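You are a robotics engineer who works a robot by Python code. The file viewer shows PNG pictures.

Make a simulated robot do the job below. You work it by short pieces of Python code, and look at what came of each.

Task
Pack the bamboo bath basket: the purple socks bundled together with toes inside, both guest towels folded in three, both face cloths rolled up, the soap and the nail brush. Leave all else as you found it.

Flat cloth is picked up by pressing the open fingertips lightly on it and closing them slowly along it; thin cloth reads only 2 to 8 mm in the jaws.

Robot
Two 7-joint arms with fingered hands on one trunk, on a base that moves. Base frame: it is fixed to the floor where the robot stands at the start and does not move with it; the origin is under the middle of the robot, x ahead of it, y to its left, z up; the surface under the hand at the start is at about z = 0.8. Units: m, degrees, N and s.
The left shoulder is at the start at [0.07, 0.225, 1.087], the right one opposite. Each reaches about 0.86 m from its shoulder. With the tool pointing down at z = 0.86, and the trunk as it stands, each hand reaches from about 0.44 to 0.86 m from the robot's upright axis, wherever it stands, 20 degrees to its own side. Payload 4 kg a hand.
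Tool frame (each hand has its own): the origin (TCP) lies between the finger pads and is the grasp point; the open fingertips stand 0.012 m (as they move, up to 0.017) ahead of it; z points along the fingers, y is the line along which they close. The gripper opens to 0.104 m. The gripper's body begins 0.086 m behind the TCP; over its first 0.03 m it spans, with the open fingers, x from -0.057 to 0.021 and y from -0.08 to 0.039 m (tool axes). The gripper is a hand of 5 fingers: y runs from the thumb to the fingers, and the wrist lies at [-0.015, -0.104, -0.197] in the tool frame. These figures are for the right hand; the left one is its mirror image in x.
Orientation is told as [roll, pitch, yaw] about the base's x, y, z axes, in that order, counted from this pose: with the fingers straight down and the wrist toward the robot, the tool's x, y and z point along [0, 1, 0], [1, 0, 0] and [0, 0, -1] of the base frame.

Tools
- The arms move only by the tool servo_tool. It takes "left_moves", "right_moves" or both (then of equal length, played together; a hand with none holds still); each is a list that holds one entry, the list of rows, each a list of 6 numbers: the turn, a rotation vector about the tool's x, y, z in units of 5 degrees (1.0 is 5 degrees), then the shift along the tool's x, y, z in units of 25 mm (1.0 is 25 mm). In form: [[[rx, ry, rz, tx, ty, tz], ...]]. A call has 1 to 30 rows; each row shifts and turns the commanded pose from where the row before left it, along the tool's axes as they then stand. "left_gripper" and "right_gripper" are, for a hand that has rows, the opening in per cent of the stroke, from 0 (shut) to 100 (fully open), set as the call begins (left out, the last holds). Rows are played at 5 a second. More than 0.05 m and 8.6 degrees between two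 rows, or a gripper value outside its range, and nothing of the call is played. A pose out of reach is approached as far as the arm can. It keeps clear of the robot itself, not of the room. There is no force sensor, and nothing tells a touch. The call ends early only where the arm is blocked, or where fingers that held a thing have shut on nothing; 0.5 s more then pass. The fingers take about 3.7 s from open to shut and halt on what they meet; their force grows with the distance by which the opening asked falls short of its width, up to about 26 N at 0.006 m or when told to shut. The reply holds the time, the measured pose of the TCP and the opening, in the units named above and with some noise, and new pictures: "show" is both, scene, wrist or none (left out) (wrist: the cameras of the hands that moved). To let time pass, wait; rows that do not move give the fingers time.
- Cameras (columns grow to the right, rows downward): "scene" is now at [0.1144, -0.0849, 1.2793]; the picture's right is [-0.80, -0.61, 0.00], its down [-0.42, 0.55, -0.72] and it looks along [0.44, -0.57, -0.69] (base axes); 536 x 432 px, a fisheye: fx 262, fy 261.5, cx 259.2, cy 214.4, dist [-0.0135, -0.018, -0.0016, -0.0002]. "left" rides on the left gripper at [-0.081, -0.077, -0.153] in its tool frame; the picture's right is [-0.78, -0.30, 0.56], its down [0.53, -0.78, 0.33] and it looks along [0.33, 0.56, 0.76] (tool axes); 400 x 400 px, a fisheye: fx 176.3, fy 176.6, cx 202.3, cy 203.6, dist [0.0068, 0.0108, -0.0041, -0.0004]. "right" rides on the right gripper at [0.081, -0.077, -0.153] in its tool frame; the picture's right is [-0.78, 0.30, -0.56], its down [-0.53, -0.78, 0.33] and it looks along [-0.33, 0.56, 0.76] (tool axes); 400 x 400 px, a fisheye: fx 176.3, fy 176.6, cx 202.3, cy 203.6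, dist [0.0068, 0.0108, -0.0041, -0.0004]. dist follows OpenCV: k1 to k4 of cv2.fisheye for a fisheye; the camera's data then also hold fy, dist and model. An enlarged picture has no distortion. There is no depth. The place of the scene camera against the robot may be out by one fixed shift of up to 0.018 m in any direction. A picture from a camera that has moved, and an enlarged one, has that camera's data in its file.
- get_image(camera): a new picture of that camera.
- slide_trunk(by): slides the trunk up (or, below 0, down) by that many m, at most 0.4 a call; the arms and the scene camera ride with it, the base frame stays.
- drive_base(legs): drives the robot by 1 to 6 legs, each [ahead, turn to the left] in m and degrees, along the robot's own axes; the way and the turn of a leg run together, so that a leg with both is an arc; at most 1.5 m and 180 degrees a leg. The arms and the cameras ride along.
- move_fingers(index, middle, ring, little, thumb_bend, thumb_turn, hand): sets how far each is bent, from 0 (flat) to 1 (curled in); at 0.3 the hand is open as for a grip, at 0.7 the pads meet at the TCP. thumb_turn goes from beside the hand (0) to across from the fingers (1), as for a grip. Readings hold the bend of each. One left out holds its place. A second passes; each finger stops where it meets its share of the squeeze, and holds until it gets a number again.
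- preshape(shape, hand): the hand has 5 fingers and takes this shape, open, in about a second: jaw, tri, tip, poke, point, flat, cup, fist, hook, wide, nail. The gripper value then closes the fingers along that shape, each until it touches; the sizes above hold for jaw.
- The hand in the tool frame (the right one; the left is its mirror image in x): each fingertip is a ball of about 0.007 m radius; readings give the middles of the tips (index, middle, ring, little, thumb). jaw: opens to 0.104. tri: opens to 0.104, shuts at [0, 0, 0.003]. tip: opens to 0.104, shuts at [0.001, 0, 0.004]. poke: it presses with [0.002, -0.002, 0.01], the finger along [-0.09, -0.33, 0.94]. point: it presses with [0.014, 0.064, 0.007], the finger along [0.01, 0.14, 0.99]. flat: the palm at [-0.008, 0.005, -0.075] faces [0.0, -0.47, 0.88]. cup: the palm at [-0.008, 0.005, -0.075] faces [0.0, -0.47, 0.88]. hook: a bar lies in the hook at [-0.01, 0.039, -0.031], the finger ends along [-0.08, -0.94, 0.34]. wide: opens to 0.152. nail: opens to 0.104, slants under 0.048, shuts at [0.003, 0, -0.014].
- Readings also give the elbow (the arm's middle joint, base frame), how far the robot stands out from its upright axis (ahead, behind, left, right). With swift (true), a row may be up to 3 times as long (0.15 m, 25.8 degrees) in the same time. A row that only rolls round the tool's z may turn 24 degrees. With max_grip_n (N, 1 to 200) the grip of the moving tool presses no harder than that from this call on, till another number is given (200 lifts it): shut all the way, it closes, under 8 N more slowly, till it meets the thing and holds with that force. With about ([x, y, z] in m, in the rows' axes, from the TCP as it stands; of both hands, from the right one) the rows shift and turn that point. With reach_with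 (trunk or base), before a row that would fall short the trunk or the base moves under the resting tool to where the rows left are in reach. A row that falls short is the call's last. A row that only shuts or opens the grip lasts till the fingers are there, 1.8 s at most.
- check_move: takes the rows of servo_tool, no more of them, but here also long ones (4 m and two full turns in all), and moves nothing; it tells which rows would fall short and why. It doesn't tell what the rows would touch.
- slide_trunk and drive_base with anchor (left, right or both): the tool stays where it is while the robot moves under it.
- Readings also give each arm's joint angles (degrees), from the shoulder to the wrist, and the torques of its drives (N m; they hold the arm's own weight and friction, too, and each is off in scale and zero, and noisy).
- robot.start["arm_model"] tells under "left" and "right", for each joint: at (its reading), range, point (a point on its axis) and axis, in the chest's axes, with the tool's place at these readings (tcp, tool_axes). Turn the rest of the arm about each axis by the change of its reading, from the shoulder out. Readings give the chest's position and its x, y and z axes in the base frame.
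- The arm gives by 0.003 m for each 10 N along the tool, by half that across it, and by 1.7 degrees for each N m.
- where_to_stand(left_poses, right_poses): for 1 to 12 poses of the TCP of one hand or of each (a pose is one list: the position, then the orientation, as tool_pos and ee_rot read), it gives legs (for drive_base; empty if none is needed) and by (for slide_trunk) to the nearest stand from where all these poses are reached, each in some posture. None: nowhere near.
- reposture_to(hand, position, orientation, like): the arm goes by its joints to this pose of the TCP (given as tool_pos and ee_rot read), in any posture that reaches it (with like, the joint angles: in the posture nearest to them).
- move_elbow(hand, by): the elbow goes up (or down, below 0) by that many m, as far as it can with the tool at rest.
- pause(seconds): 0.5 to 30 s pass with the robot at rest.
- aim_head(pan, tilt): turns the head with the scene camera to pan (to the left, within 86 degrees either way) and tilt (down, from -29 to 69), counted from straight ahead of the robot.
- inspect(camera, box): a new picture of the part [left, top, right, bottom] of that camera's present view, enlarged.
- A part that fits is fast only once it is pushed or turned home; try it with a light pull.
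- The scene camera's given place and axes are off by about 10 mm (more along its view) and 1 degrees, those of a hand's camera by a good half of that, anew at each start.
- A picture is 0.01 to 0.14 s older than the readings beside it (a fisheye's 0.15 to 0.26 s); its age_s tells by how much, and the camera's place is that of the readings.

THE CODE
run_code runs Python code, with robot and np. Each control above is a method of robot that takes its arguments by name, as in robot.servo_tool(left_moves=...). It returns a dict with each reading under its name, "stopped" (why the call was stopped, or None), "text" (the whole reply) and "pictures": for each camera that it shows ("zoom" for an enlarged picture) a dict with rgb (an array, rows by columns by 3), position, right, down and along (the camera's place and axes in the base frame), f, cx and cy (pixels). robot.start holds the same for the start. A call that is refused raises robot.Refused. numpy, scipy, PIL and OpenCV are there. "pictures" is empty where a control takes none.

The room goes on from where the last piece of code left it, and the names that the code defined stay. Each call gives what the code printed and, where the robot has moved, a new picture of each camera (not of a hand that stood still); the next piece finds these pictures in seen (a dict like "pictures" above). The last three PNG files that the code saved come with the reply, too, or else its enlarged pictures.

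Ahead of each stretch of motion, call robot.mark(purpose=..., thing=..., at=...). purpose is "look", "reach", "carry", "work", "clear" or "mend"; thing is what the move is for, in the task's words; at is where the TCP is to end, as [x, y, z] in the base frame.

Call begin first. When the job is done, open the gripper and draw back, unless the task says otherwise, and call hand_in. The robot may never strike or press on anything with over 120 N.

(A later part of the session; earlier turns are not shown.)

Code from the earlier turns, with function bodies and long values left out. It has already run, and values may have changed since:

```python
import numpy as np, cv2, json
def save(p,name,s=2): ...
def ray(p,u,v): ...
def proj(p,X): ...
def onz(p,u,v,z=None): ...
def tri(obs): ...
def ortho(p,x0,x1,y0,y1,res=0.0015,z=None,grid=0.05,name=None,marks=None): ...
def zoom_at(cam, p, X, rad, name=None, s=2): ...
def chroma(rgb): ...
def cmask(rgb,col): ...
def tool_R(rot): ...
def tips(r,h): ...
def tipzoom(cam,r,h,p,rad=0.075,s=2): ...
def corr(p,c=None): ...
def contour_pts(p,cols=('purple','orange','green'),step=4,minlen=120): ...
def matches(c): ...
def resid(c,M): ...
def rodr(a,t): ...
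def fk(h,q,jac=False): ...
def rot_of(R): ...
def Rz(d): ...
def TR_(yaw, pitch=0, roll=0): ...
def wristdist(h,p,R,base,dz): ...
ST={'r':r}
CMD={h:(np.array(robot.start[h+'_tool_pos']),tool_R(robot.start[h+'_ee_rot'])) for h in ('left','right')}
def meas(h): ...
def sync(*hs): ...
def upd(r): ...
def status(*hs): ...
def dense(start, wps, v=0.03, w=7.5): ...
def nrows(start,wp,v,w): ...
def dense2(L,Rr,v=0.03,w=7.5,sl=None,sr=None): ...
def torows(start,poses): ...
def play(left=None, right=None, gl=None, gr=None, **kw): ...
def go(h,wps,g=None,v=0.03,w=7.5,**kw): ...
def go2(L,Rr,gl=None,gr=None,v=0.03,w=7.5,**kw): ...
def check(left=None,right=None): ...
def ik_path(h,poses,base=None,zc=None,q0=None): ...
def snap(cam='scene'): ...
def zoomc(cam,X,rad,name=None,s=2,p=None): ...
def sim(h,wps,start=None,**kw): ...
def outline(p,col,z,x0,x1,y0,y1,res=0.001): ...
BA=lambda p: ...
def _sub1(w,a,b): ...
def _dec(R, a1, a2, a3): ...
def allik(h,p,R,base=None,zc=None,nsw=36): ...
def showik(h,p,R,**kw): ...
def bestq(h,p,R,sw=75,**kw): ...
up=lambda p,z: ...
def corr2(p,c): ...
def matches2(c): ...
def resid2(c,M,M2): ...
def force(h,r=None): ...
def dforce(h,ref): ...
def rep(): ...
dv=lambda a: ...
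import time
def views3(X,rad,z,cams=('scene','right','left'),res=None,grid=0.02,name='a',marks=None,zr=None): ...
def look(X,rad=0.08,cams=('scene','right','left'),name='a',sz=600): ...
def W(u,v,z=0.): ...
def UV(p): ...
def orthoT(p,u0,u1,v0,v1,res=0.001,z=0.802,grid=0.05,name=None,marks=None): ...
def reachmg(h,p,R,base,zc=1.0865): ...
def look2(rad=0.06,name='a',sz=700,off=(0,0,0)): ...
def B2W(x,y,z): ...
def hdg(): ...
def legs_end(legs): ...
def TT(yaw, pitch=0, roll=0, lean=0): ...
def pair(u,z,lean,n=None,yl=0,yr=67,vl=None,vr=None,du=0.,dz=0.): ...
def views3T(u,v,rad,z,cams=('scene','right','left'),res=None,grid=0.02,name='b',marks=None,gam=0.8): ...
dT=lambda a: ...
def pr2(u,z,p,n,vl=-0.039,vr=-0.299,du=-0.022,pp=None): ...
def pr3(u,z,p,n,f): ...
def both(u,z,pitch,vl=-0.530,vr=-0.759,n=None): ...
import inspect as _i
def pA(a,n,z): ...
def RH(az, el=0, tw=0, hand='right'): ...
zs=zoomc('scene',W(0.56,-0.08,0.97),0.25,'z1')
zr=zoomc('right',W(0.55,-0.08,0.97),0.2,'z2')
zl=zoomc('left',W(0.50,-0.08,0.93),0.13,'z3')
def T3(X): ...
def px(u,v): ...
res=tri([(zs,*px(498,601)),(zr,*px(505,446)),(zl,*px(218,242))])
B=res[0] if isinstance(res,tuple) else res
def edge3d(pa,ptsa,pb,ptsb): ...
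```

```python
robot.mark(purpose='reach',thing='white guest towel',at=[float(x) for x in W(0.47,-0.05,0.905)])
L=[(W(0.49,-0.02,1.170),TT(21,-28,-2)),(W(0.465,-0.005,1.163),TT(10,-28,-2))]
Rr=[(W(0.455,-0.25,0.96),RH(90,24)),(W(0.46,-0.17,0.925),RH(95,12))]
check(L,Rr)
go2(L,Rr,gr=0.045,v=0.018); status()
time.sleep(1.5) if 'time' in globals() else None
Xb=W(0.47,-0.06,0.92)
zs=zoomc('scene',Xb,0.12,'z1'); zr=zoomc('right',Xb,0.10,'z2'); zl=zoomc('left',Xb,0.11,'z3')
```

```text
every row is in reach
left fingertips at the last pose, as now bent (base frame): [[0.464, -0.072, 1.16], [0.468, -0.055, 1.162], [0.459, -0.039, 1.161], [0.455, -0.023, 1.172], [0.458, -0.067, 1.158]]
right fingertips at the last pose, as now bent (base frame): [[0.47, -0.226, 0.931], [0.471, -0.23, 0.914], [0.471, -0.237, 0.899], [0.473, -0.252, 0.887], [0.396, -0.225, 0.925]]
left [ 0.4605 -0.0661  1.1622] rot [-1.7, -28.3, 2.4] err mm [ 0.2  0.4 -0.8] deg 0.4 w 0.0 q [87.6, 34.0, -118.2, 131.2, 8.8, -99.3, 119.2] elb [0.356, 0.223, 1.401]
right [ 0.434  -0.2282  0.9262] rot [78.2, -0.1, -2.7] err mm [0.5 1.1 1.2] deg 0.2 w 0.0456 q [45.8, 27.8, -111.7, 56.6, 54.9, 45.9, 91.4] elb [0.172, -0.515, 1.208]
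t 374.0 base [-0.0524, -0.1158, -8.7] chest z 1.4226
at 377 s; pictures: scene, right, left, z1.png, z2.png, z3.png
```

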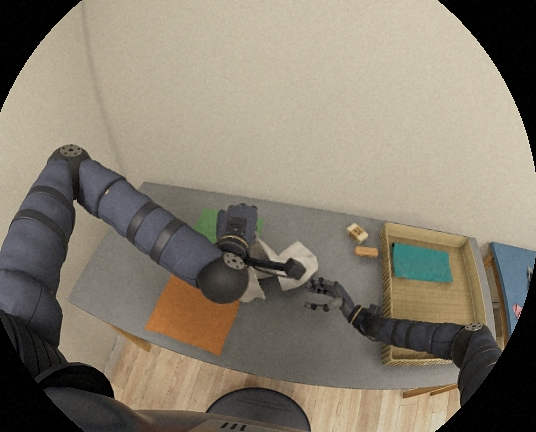

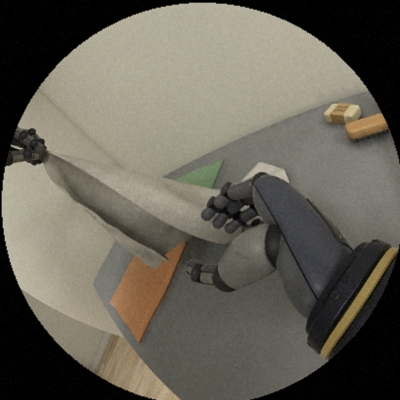

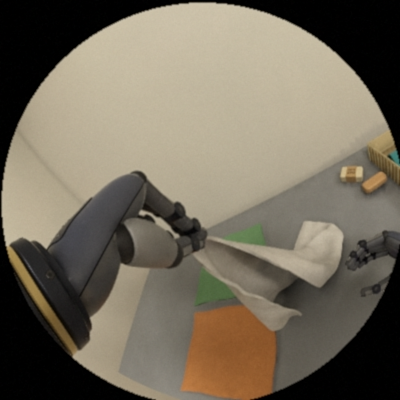

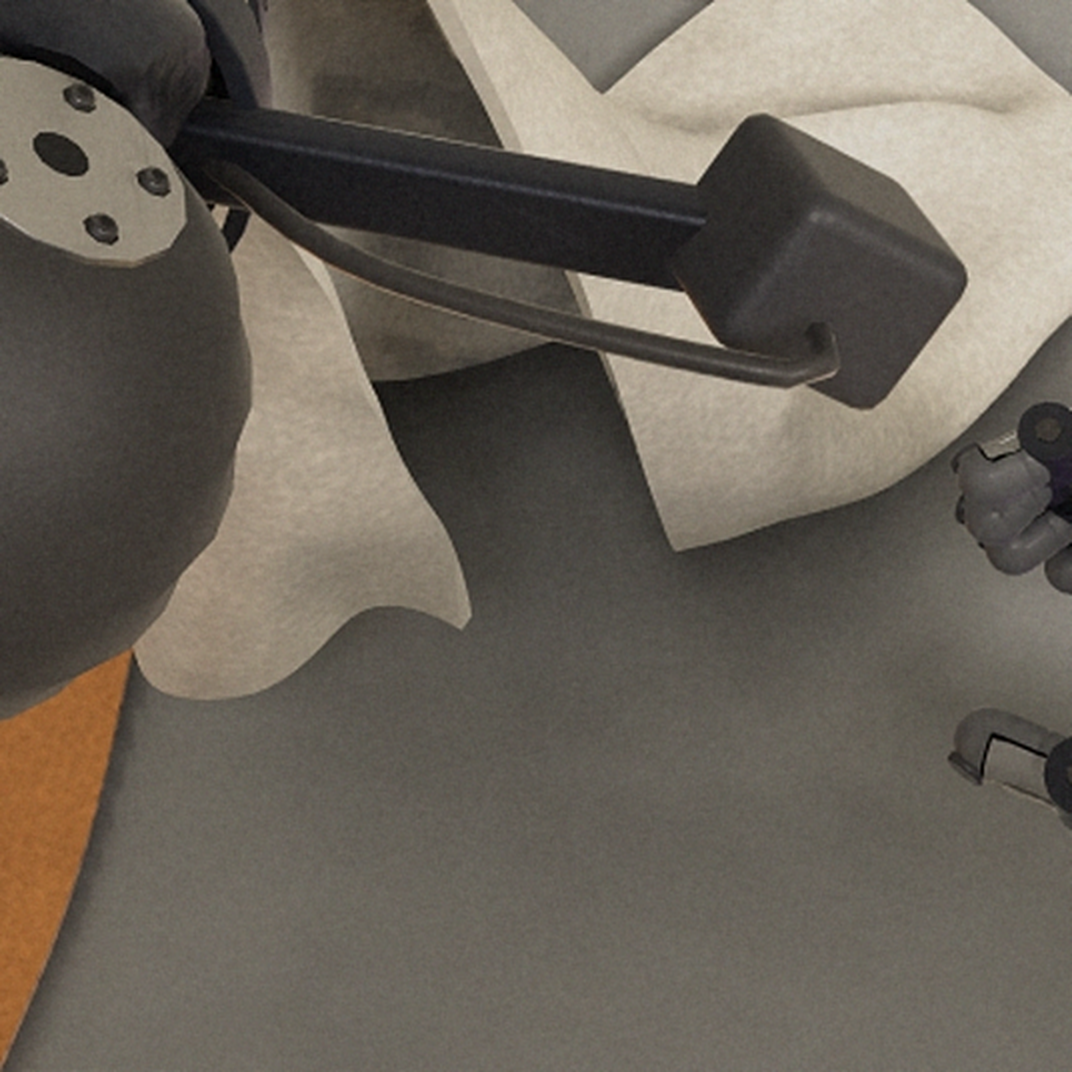

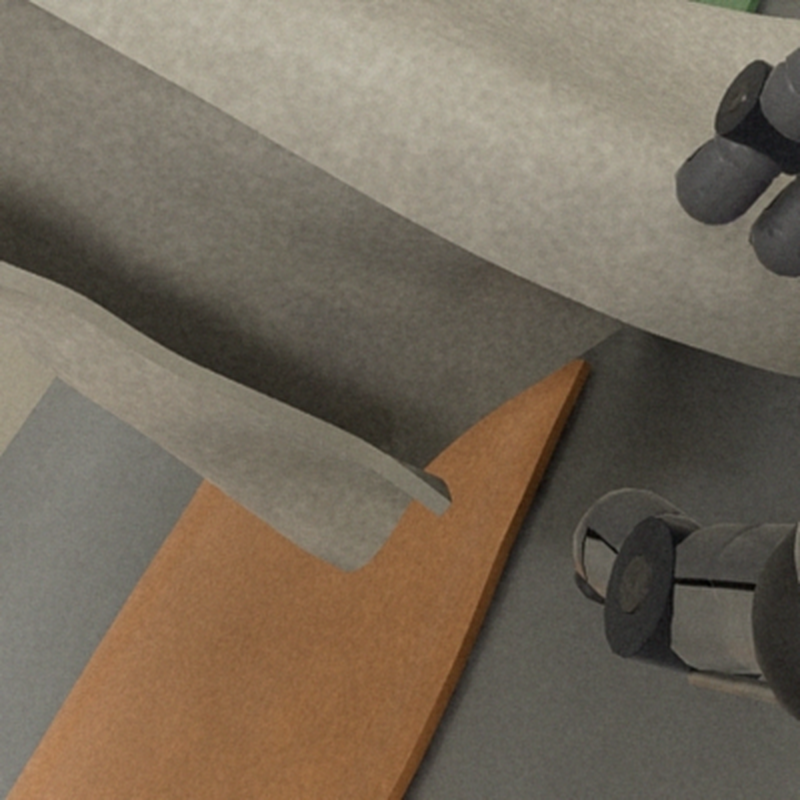

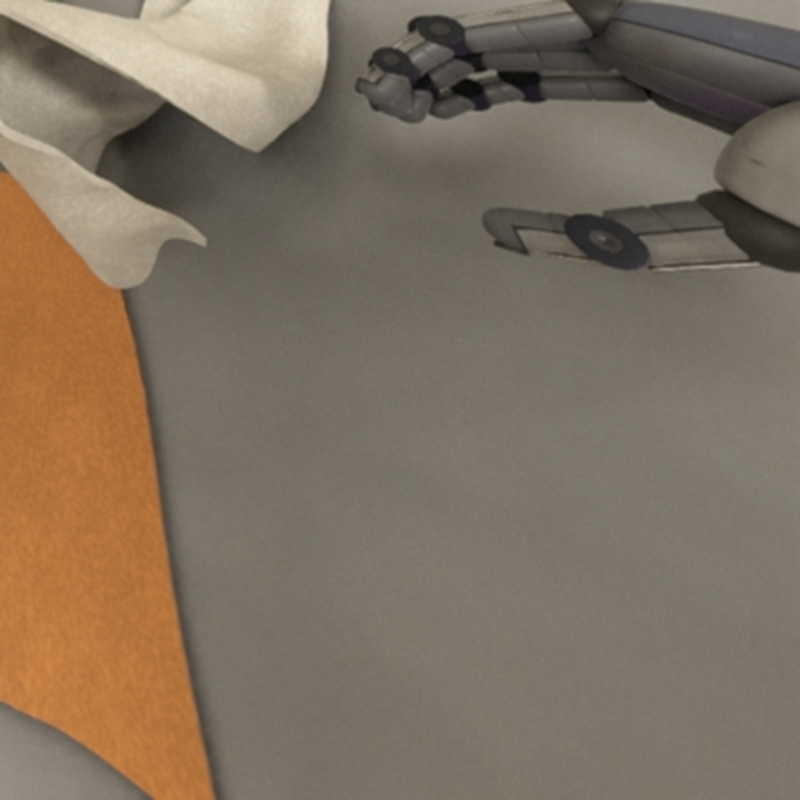

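```python
B,e=tri([(zs,*px(467,624)),(zr,*px(448,510)),(zl,*px(205,243))]); print(T3(B),e)
B2,e=tri([(zs,*px(467,624)),(zr,*px(448,510))]); print(T3(B2),e)
for e,X in edge3d(zs,[(463,575),(440,525),(400,455),(372,380),(335,300)],zr,[(448,505),(400,470),(330,428),(250,390),(150,345),(50,283),(0,262)]): print(round(e,2),T3(X))
print('bottom edge')
for e,X in edge3d(zs,[(420,610),(380,607),(330,640),(260,690),(200,698)],zl,[(205,243),(185,237),(165,240),(157,255),(150,275),(135,287),(115,288)]): print(round(e,2),T3(X))
X,e=tri([(zs,*px(676,550)),(zl,*px(258,152))]); print('D',T3(X),e)
for e,X in edge3d(zs,[(640,450),(600,350),(520,150)],zr,[(800,375),(720,360),(625,326),(500,265),(400,213),(200,100),(30,3)]): print(round(e,2),T3(X))
tp=tips(ST['r'],'right'); print([T3(t) for t in tp])
print(proj(zs,tp[4])*2 if isinstance(proj(zs,tp[4]),np.ndarray) else proj(zs,tp[4]), proj(zr,tp[4]))
```

```text
[ 0.444  -0.0475  0.8803] [array([-6.5, 10.9]), array([-0.8, -9.4]), array([ 2. , -1.4])]
[ 0.4442 -0.0502  0.8815] [array([-0.9, 10.6]), array([  0.4, -10.3])]
0.28 [ 0.4424 -0.0492  0.9213]
0.32 [ 0.4412 -0.0438  0.9455]
0.44 [ 0.4418 -0.0345  0.9726]
11.24 [ 0.4442 -0.0271  0.993 ]
43.65 [ 0.4521 -0.0153  0.9945]
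bottom edge
0.14 [ 0.4393 -0.0401  0.9054]
0.05 [ 0.4404 -0.0304  0.9001]
0.15 [ 0.4564 -0.014   0.8405]
0.02 [0.4656 0.0082 0.7798]
0.13 [0.4277 0.0112 0.8573]
D [ 0.5133 -0.0932  0.8132] [array([-1. , -0.5]), array([0.5, 0. ])]
0.08 [ 0.486  -0.0828  0.9136]
0.07 [ 0.4838 -0.0713  0.9593]
14.92 [ 0.4875 -0.0487  1.0225]
[array([ 0.4902, -0.1614,  0.9317]), array([ 0.4894, -0.1645,  0.9141]), array([ 0.4903, -0.1717,  0.9001]), array([ 0.4953, -0.1863,  0.8881]), array([ 0.4288, -0.1683,  0.9257])]
[987.1292 739.3541] [301.7136 266.1943]
at 377 s; pictures: none, as the robot has not moved
```

```python
Rr=[(W(0.441,-0.11,0.917),RH(92,10)),(W(0.440,-0.031,0.911),RH(92,8))]
robot.mark(purpose='reach',thing='white guest towel',at=[float(x) for x in Rr[-1][0]])
go('right',Rr,g=0.036,v=0.015); status()
Xb=W(0.44,-0.04,0.91)
zs=zoomc('scene',Xb,0.08,'z1'); zr=zoomc('right',Xb,0.06,'z2'); zl=zoomc('left',Xb,0.07,'z3')
```

```text
left [ 0.4604 -0.0665  1.1622] rot [-1.6, -28.3, 2.5] err mm [ 0.1 -0.  -0.8] deg 0.5 w 0.0 q [87.5, 33.9, -118.3, 131.0, 8.7, -99.3, 119.3] elb [0.356, 0.223, 1.402]
right [ 0.4332 -0.0892  0.9115] rot [82.0, 0.0, -5.7] err mm [ 1.2 -0.3  0.5] deg 0.1 w 0.0335 q [37.2, 11.2, -103.4, 48.4, 61.0, 41.2, 81.0] elb [0.17, -0.422, 1.16]
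t 379.4 base [-0.0524, -0.1158, -8.7] chest z 1.4236
at 380 s; pictures: scene, right, z1.png, z2.png, z3.png
```

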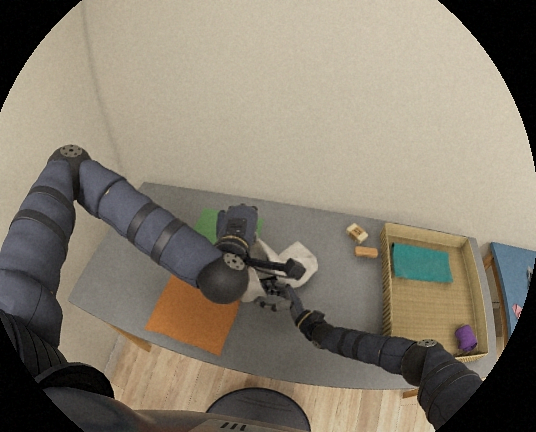

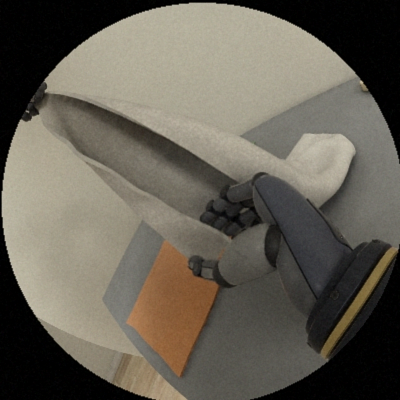

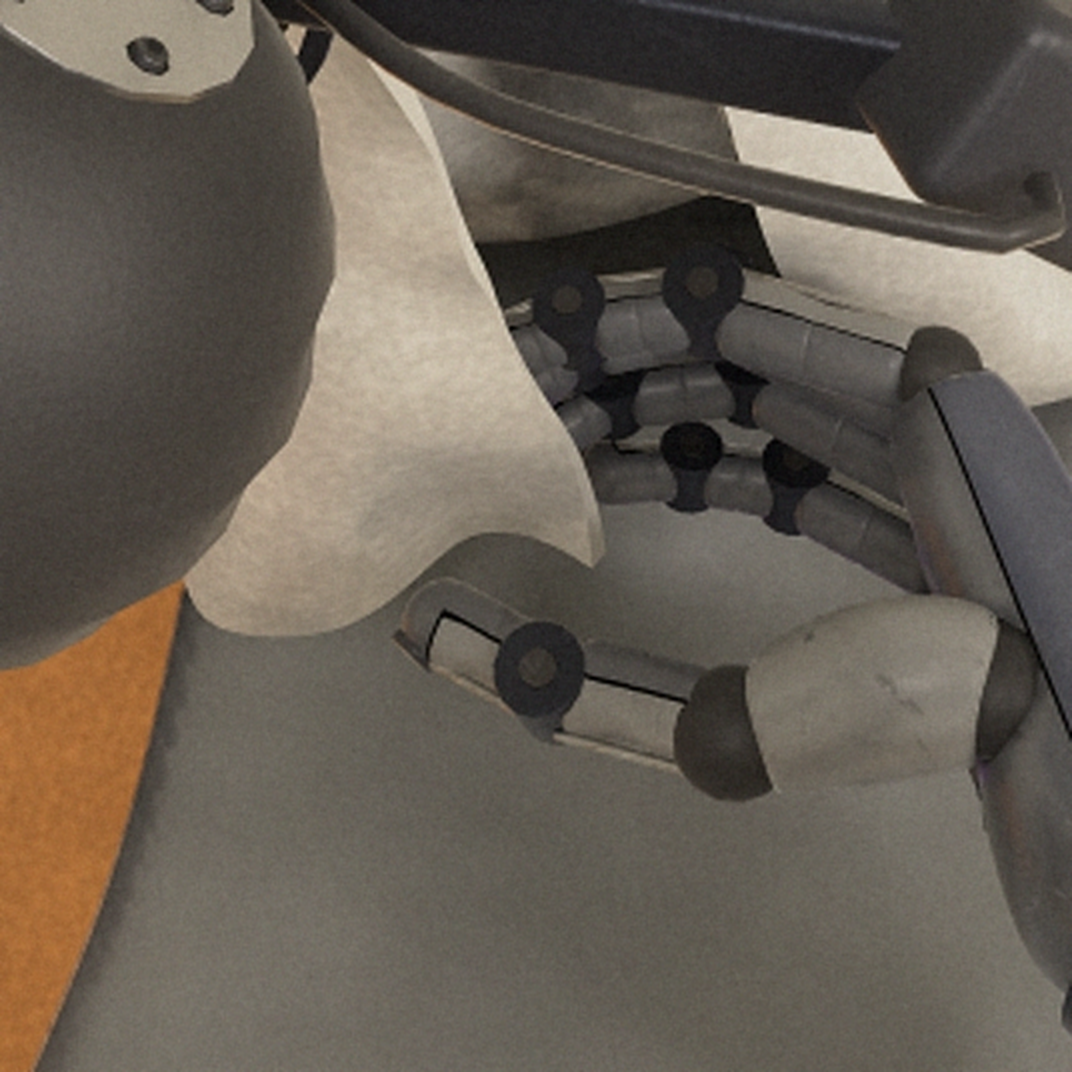

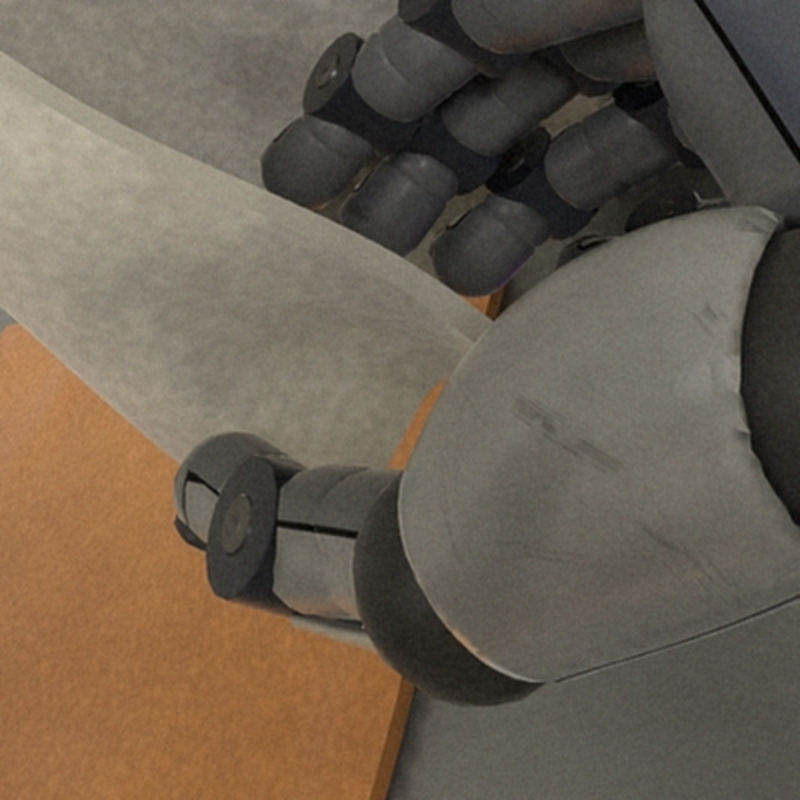

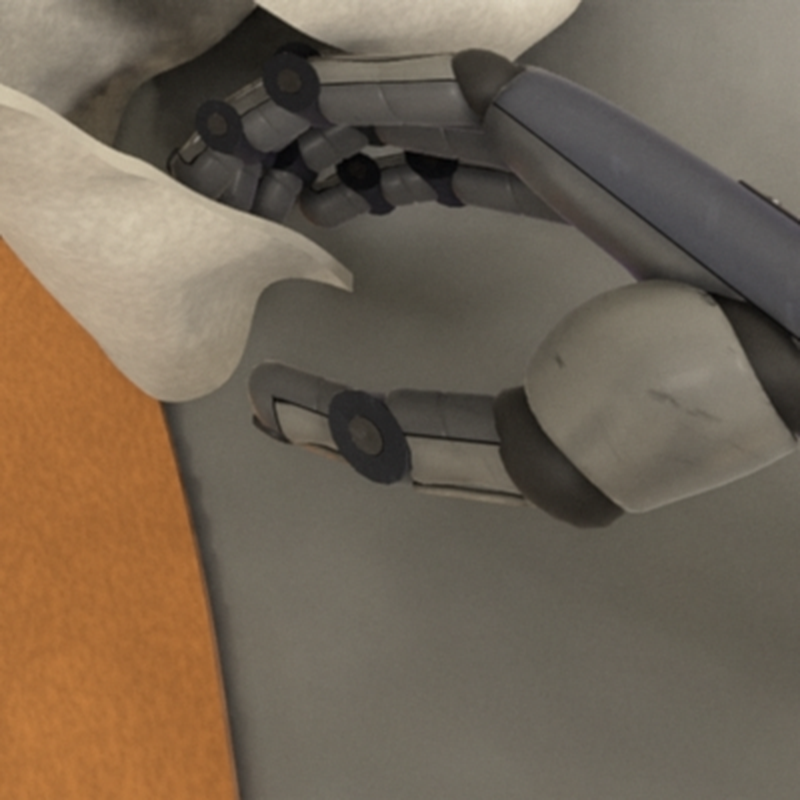

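```python
pR,RR=meas('right')
B,e=tri([(zs,*px(598,560)),(zl,*px(352,285))]); print(T3(B),e, RR.T@(B-pR))
for e,X in edge3d(zr,[(480,325),(400,272),(330,230),(200,168),(100,120)],zs,[(598,560),(594,495),(555,415),(500,310),(450,185),(400,90)]): print(round(e,2),T3(X),np.round(RR.T@(X-pR),4))
```

```text
[ 0.449  -0.0484  0.8754] [array([-0.5, -0.4]), array([0.5, 0.2])] [-0.0382  0.0072 -0.0123]
0.46 [ 0.4496 -0.0478  0.8879] [-0.0257  0.0079 -0.0135]
0.41 [ 0.4496 -0.0461  0.9046] [-0.0089  0.0079 -0.0141]
0.28 [ 0.4501 -0.0425  0.9165] [ 0.0033  0.0086 -0.0122]
0.14 [ 0.4478 -0.0383  0.9379] [ 0.0252  0.0063 -0.011 ]
0.03 [ 0.4463 -0.035   0.9531] [ 0.0407  0.0049 -0.0098]
at 380 s; pictures: none, as the robot has not moved
```

```python
robot.mark(purpose='work',thing='white guest towel',at=[float(x) for x in W(0.445,-0.026,0.905)])
go('right',[(W(0.445,-0.026,0.905),RH(92,8),3),(W(0.445,-0.026,0.905),RH(92,8),5)],g=0.0); status()
zr=zoomc('right',CMD['right'][0],0.06,'z2'); zl=zoomc('left',CMD['right'][0],0.07,'z3')
```

```text
left [ 0.4605 -0.0665  1.1622] rot [-1.6, -28.3, 2.4] err mm [ 0.2 -0.  -0.8] deg 0.5 w 0.0 q [87.5, 33.9, -118.3, 131.0, 8.7, -99.3, 119.3] elb [0.356, 0.223, 1.402]
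right [ 0.4384 -0.0849  0.9062] rot [82.0, 0.0, -5.7] err mm [ 0.7 -0.3  1.2] deg 0.1 w 0.0 q [37.2, 8.9, -104.1, 44.3, 60.2, 42.3, 83.2] elb [0.173, -0.409, 1.159]
t 381.6 base [-0.0524, -0.1158, -8.7] chest z 1.4236
at 382 s; pictures: scene, right, z2.png, z3.png
```

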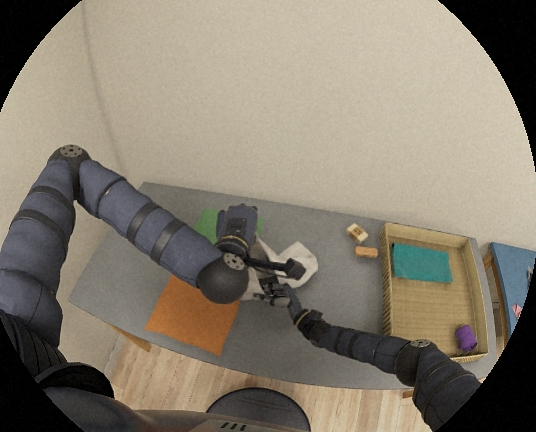

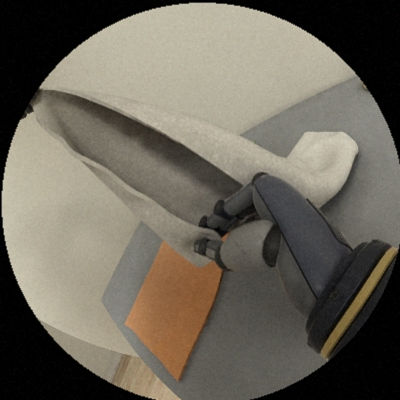

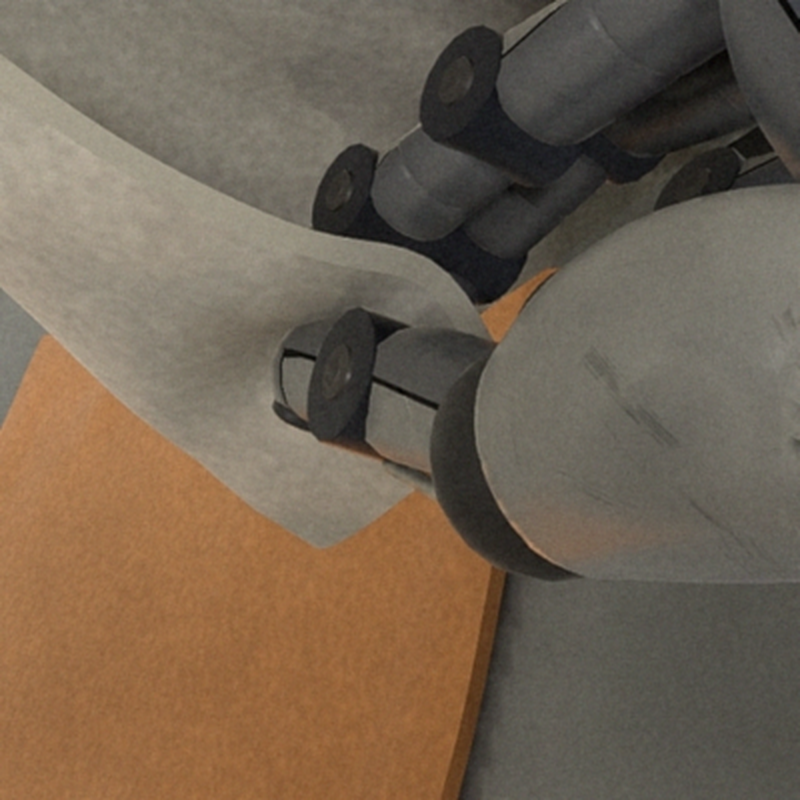

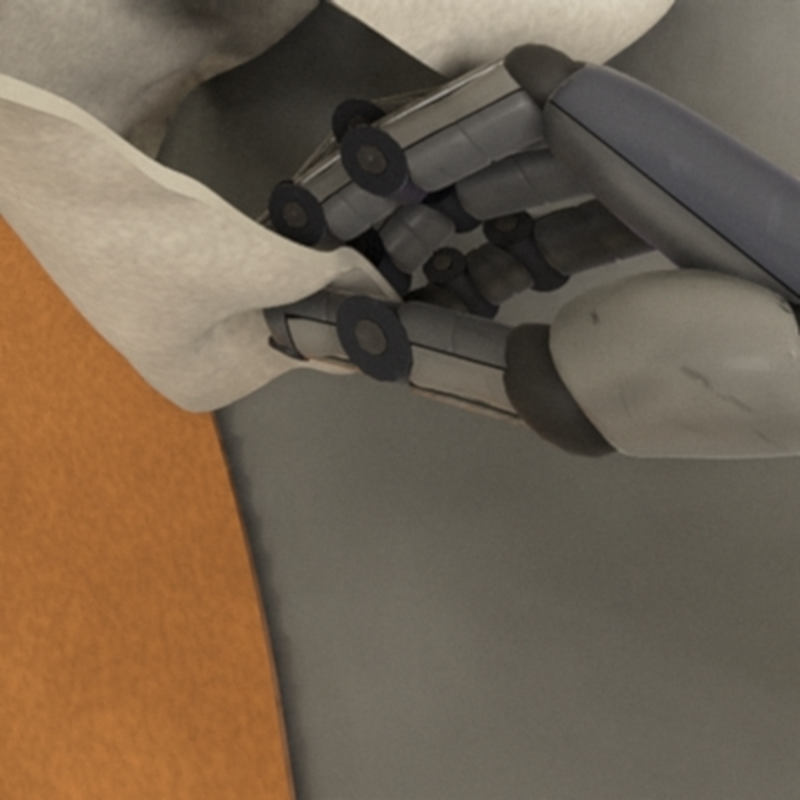

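```python
from scipy.spatial.transform import Rotation as Ro, Slerp
R0=CMD['right'][1]; R1=TT(0,-24,-3)
sl=Slerp([0,1],Ro.from_matrix([R0,R1]))
L=[];Rr=[]
for t,(u,v,z) in zip((0.2,0.4,0.6,0.8,1.0),((0.48,-0.015,1.21),(0.51,-0.025,1.26),(0.55,-0.03,1.31),(0.58,-0.03,1.345),(0.60,-0.03,1.36))):
    a=np.radians(5+85*t); d=0.25-0.010*t
    L.append((W(u,v,z),TT(10-10*t,-28+4*t,-2)))
    Rr.append((W(u-0.02*(1-t),v-d*np.sin(a),z-d*np.cos(a)),sl(t).as_matrix()))
check(L,Rr)
```

```text
every row is in reach
left fingertips at the last pose, as now bent (base frame): [[0.595, -0.108, 1.355], [0.593, -0.105, 1.372], [0.579, -0.103, 1.385], [0.572, -0.112, 1.4], [0.587, -0.106, 1.358]]
right fingertips at the last pose, as now bent (base frame): [[0.563, -0.343, 1.368], [0.568, -0.347, 1.353], [0.569, -0.354, 1.336], [0.573, -0.37, 1.324], [0.554, -0.343, 1.358]]
at 382 s; pictures: scene
```

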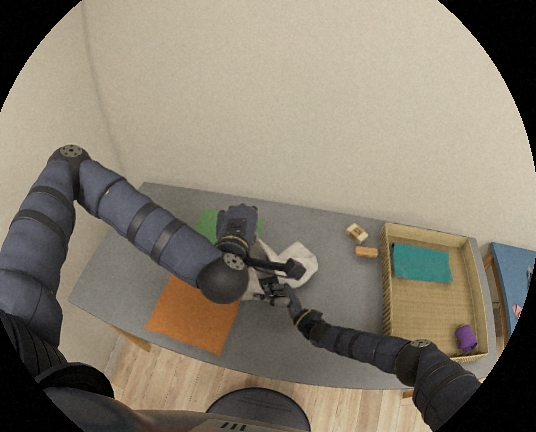

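```python
import types, builtins
used={}
def names(co):
    s=set(co.co_names)
    for c in co.co_consts:
        if isinstance(c,types.CodeType): s|=names(c)
    return s
for k,f in list(globals().items()):
    if isinstance(f,types.FunctionType) and f.__globals__ is globals():
        for n in names(f.__code__):
            if n in globals() and not isinstance(globals()[n],(types.FunctionType,types.ModuleType)):
                used.setdefault(n,[]).append(k)
for n,v in used.items(): print(n,type(globals()[n]).__name__,v[:6])
```

```text
T ndarray ['proj', 'tool_R', 'tips', 'fk', 'rot_of', 'status']
ZT float ['onz', 'ortho']
robot Robot ['zoom_at', 'play', 'check', 'snap']
TA float ['W', 'UV', 'orthoT', 'legs_end', 'TT', 'dT']
Rot type ['tool_R', 'corr', 'rot_of', 'Rz', 'TR_', 'status']
CAL ndarray ['corr']
OFF dict ['corr']
Z dict ['matches', 'matches2']
spots dict ['matches', 'matches2']
cKDTree type ['matches', 'matches2']
CP dict ['matches', 'matches2']
THR float ['matches', 'matches2']
SIG ndarray ['resid']
fo list ['resid']
_A dict ['fk', 'ik_path', 'allik']
R0 ndarray ['rot_of', 'TR_']
ST dict ['meas', 'upd', 'status', 'ik_path', 'snap', 'allik']
CMD dict ['sync', 'status', 'dense2', 'play', 'go', 'check']
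r_ tuple ['torows', 'ik_path', 'BA', 'allik']
x ndarray ['BA']
_E dict ['allik']
Z2 dict ['matches2']
CP2 dict ['matches2']
ref dict ['rep']
V dict ['views3', 'look', 'look2', 'views3T']
vL float ['pair']
vR float ['pair']
n2 ndarray ['pA']
A ndarray ['pA']
e2 ndarray ['pA']
at 382 s; pictures: none, as the robot has not moved
```

```python
R0=np.array([[0.,1,0],[1,0,0],[0,0,-1]])
print(np.round(RH(90,90-1e-6)-TT(0,0,0),3).max(), rot_of(CMD['left'][1]))
sl=Slerp([0,1],Ro.from_matrix([CMD['right'][1],TT(0,-24,-3)]))
L=[];Rr=[]
for t,(u,v,z) in zip((0.2,0.4,0.6,0.8,1.0),((0.48,-0.015,1.21),(0.51,-0.025,1.26),(0.55,-0.03,1.31),(0.58,-0.03,1.345),(0.60,-0.03,1.36))):
    a=np.radians(5+85*t); d=0.25-0.010*t
    L.append((W(u,v,z),TT(10-10*t,-28+4*t,-2)))
    Rr.append((W(u-0.02*(1-t),v-d*np.sin(a),z-d*np.cos(a)),sl(t).as_matrix()))
check(L,Rr)
```

```text
0.0 [ -2.  -28.    2.4]
every row is in reach
left fingertips at the last pose, as now bent (base frame): [[0.593, -0.116, 1.357], [0.6, -0.1, 1.358], [0.593, -0.082, 1.358], [0.592, -0.066, 1.37], [0.588, -0.11, 1.355]]
right fingertips at the last pose, as now bent (base frame): [[0.567, -0.342, 1.357], [0.564, -0.358, 1.358], [0.556, -0.375, 1.361], [0.55, -0.39, 1.374], [0.555, -0.347, 1.354]]
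at 382 s; pictures: scene
```

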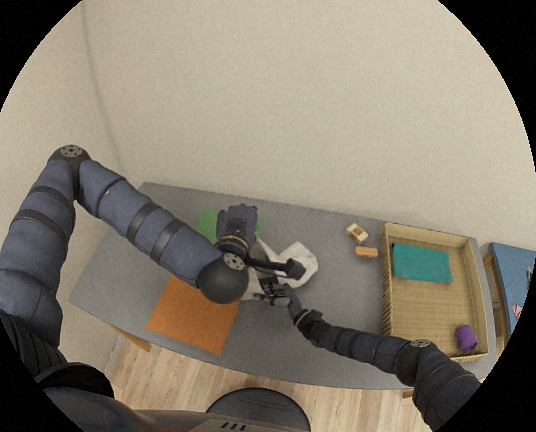

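```python
robot.mark(purpose='work',thing='white guest towel',at=[float(x) for x in Rr[-1][0]])
go2(L,Rr,v=0.02,w=4); status()
zs=zoomc('scene',W(0.58,-0.15,1.15),0.3,'z1')
look2(0.07,'a')
```

```text
left [ 0.5906 -0.1097  1.3594] rot [-1.7, -24.5, -7.5] err mm [-0.2 -0.6 -0.6] deg 0.6 w 0.0 q [108.5, 36.2, -100.1, 108.4, 43.4, -70.7, 85.2] elb [0.339, 0.234, 1.51]
right [ 0.5601 -0.3481  1.3605] rot [-2.8, -23.9, -7.7] err mm [ 1.1 -1.1  0.5] deg 0.2 w 0.0 q [62.0, 24.6, -38.8, 108.3, 18.5, -94.0, 40.1] elb [0.24, -0.514, 1.295]
t 389.3 base [-0.0524, -0.1158, -8.7] chest z 1.4246
at 393 s; pictures: scene, right, left, z1.png, a.png
```

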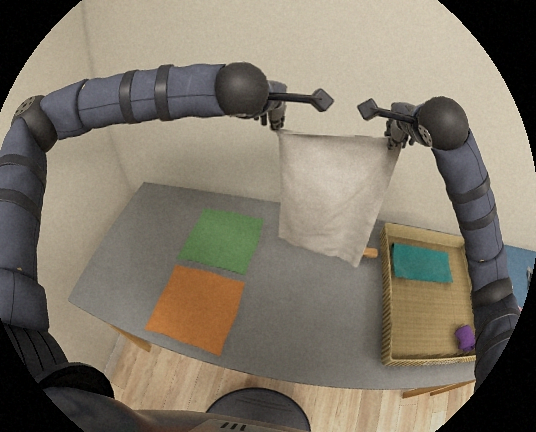

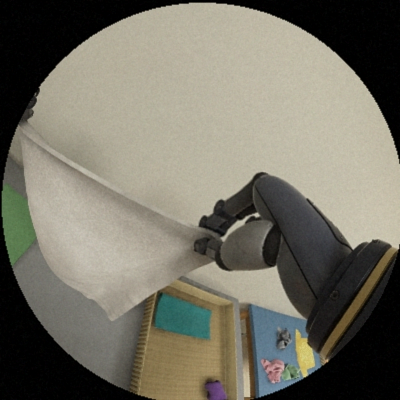

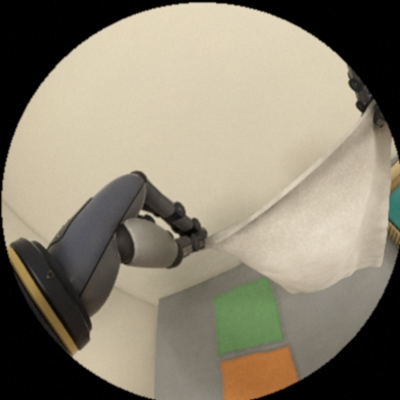

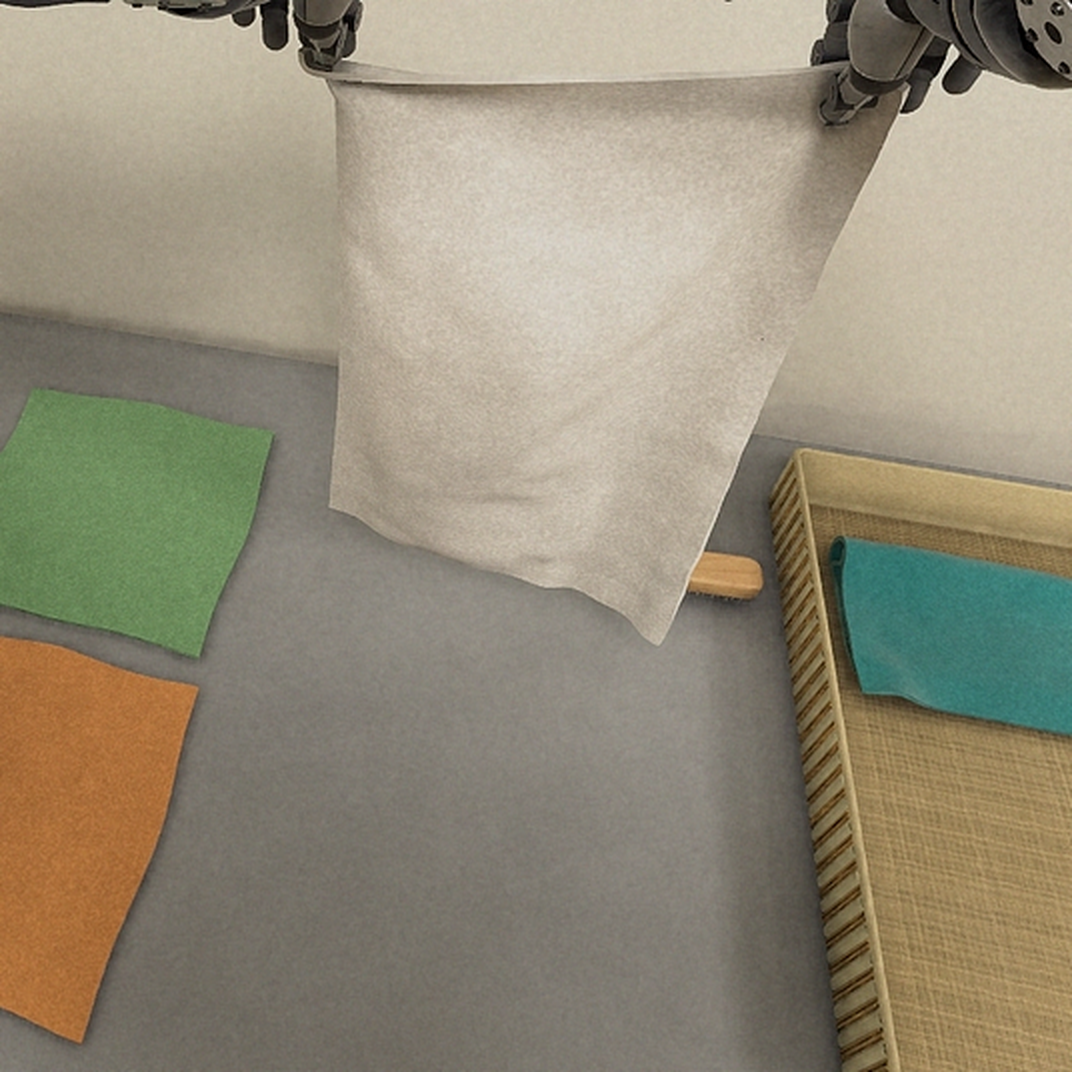

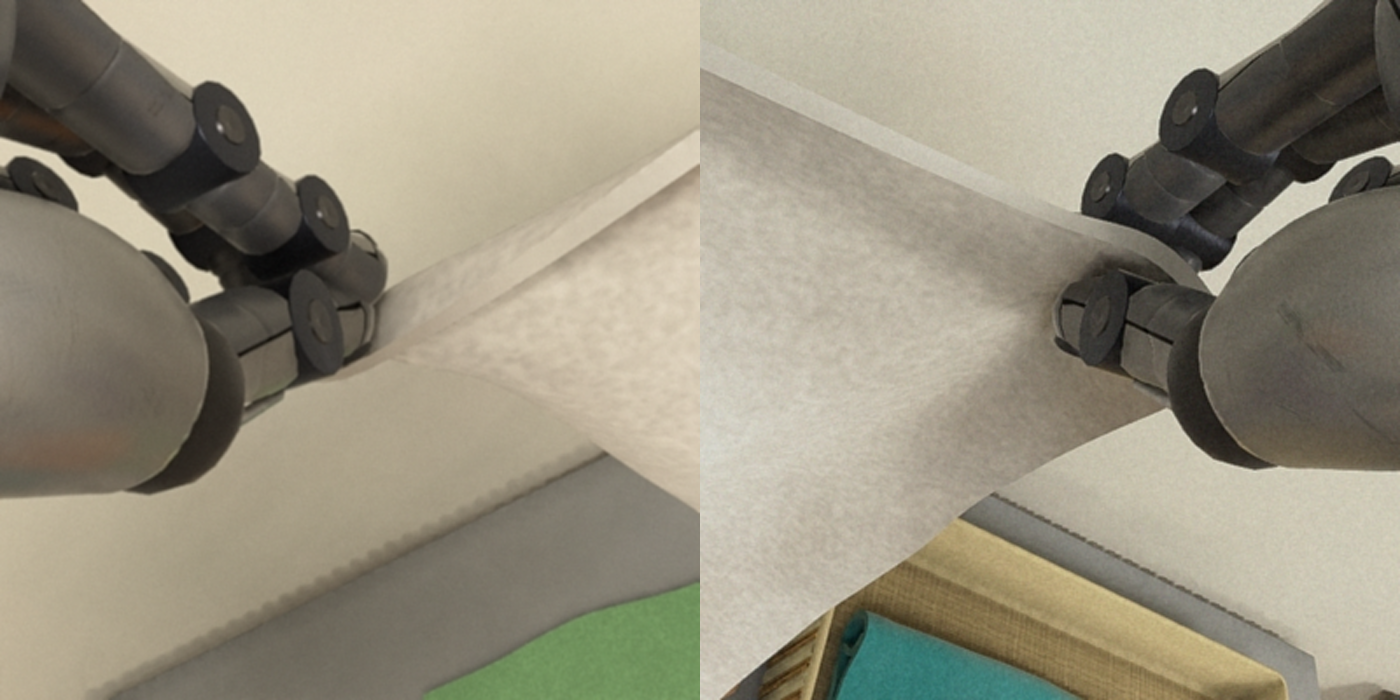

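```python
Xb=W(0.60,-0.16,0.91)
zs=zoomc('scene',Xb,0.2,'z1'); zr=zoomc('right',Xb,0.17,'z2'); zl=zoomc('left',Xb,0.17,'z3')
```

```text
at 393 s; pictures: z1.png, z2.png, z3.png
```

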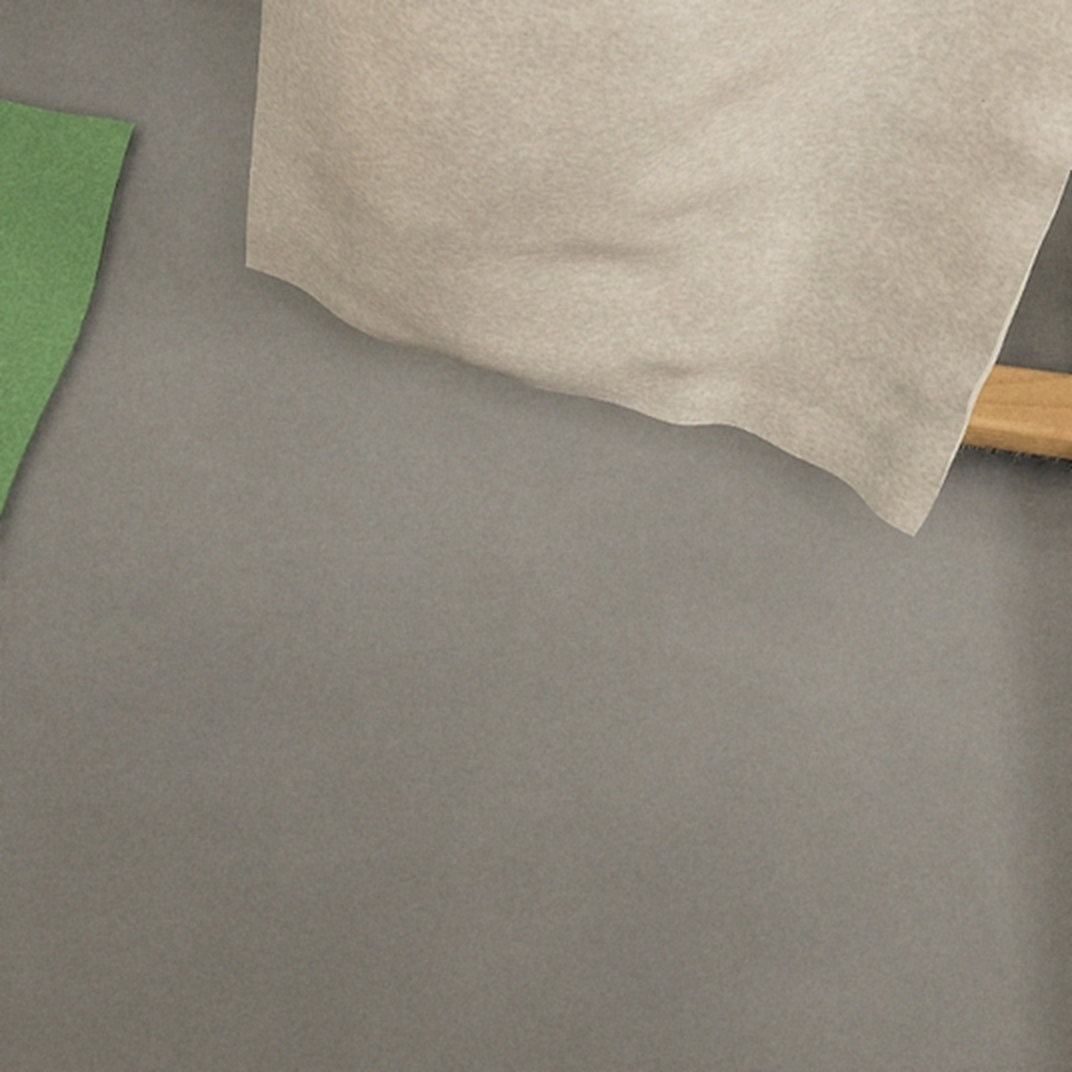

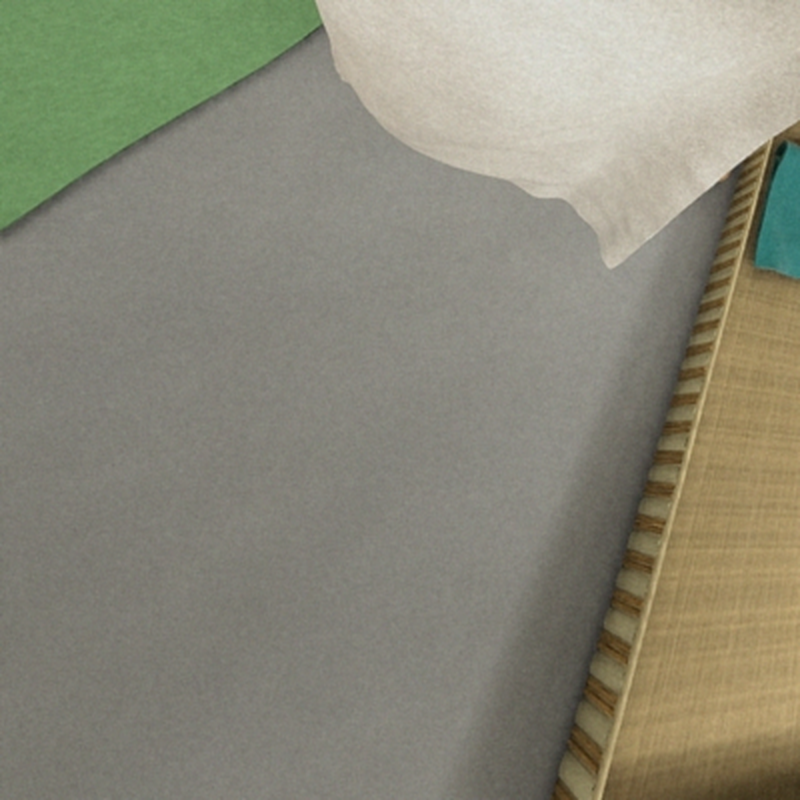

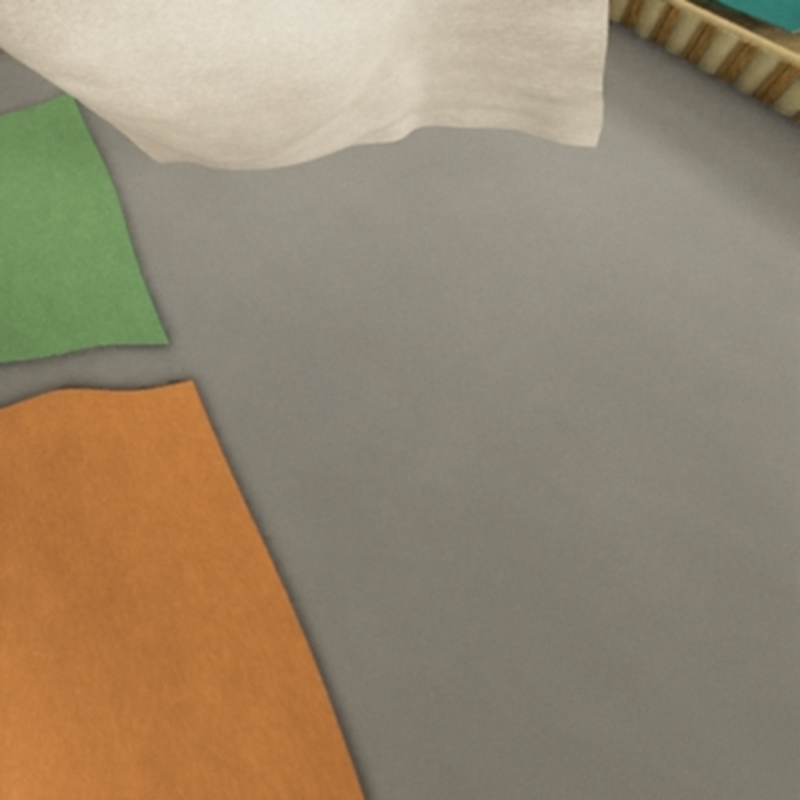

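```python
X1,e=tri([(zs,*px(247,266)),(zr,*px(341,80)),(zl,*px(160,161))]); print('left',T3(X1),e)
X2,e=tri([(zs,*px(914,535)),(zr,*px(611,268)),(zl,*px(597,146))]); print('right',T3(X2),e, np.linalg.norm(X1-X2))
print(UV(X1),UV(X2))
```

```text
left [ 0.6614 -0.0433  0.9126] [array([-0.1, -0.1]), array([ 2. , -2.4]), array([1.4, 2. ])]
right [ 0.5823 -0.311   0.9246] [array([0.6, 0.2]), array([ 0.1, -1.4]), array([2.3, 1.3])] 0.2793353750387222
[ 0.6614 -0.0433] [ 0.5823 -0.311 ]
at 393 s; pictures: none, as the robot has not moved
```

```python
def hp(u,z,psi,pitch,vc=-0.125,d=0.242,dzl=0.012,dul=0.0,n=None):
    c=W(u,vc,z); s=dT(90+psi)*d/2
    l=(c+s+np.array([0,0,dzl])+dul*dT(0),TT(psi,pitch,-2)); r=(c-s,TT(psi,pitch,-3))
    if n: l=l+(n,); r=r+(n,)
    return l,r
wp=[hp(0.66,1.34,10,-26),hp(0.705,1.30,16,-28),hp(0.70,1.258,16,-28),hp(0.665,1.222,13,-28),hp(0.575,1.147,6,-26),hp(0.41,0.995,0,-14)]
L=[w[0] for w in wp]; Rr=[w[1] for w in wp]
check(L,Rr)
```

```text
every row is in reach
left fingertips at the last pose, as now bent (base frame): [[0.409, -0.064, 1.003], [0.416, -0.048, 1.003], [0.41, -0.03, 1.005], [0.411, -0.014, 1.016], [0.404, -0.057, 1.002]]
right fingertips at the last pose, as now bent (base frame): [[0.382, -0.292, 0.991], [0.377, -0.308, 0.992], [0.371, -0.325, 0.996], [0.368, -0.34, 1.01], [0.37, -0.297, 0.991]]
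at 393 s; pictures: scene
```

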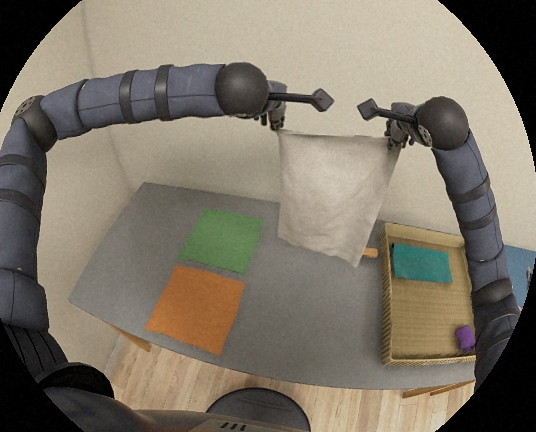

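```python
robot.mark(purpose='work',thing='white guest towel',at=[float(x) for x in Rr[-1][0]])
go2(L[:3],Rr[:3],v=0.015,w=3); status()
Xb=W(0.70,-0.15,0.82)
zs=zoomc('scene',Xb,0.25,'z1'); zr=zoomc('right',Xb,0.17,'z2'); zl=zoomc('left',Xb,0.17,'z3')
```

```text
left [ 0.66   -0.0971  1.2703] rot [-2.0, -28.5, 8.2] err mm [ 0.4 -0.3  0.3] deg 0.5 w 0.0 q [98.0, 26.9, -106.3, 93.7, 28.8, -75.7, 100.0] elb [0.368, 0.183, 1.461]
right [ 0.6958 -0.337   1.2574] rot [-2.7, -28.2, 8.0] err mm [ 0.8 -0.8 -0.6] deg 0.4 w 0.0 q [58.3, 18.6, -40.4, 75.8, 24.4, -52.2, 21.0] elb [0.246, -0.481, 1.271]
t 396.5 base [-0.0524, -0.1158, -8.7] chest z 1.4242
at 399 s; pictures: scene, right, left, z1.png, z2.png, z3.png
```

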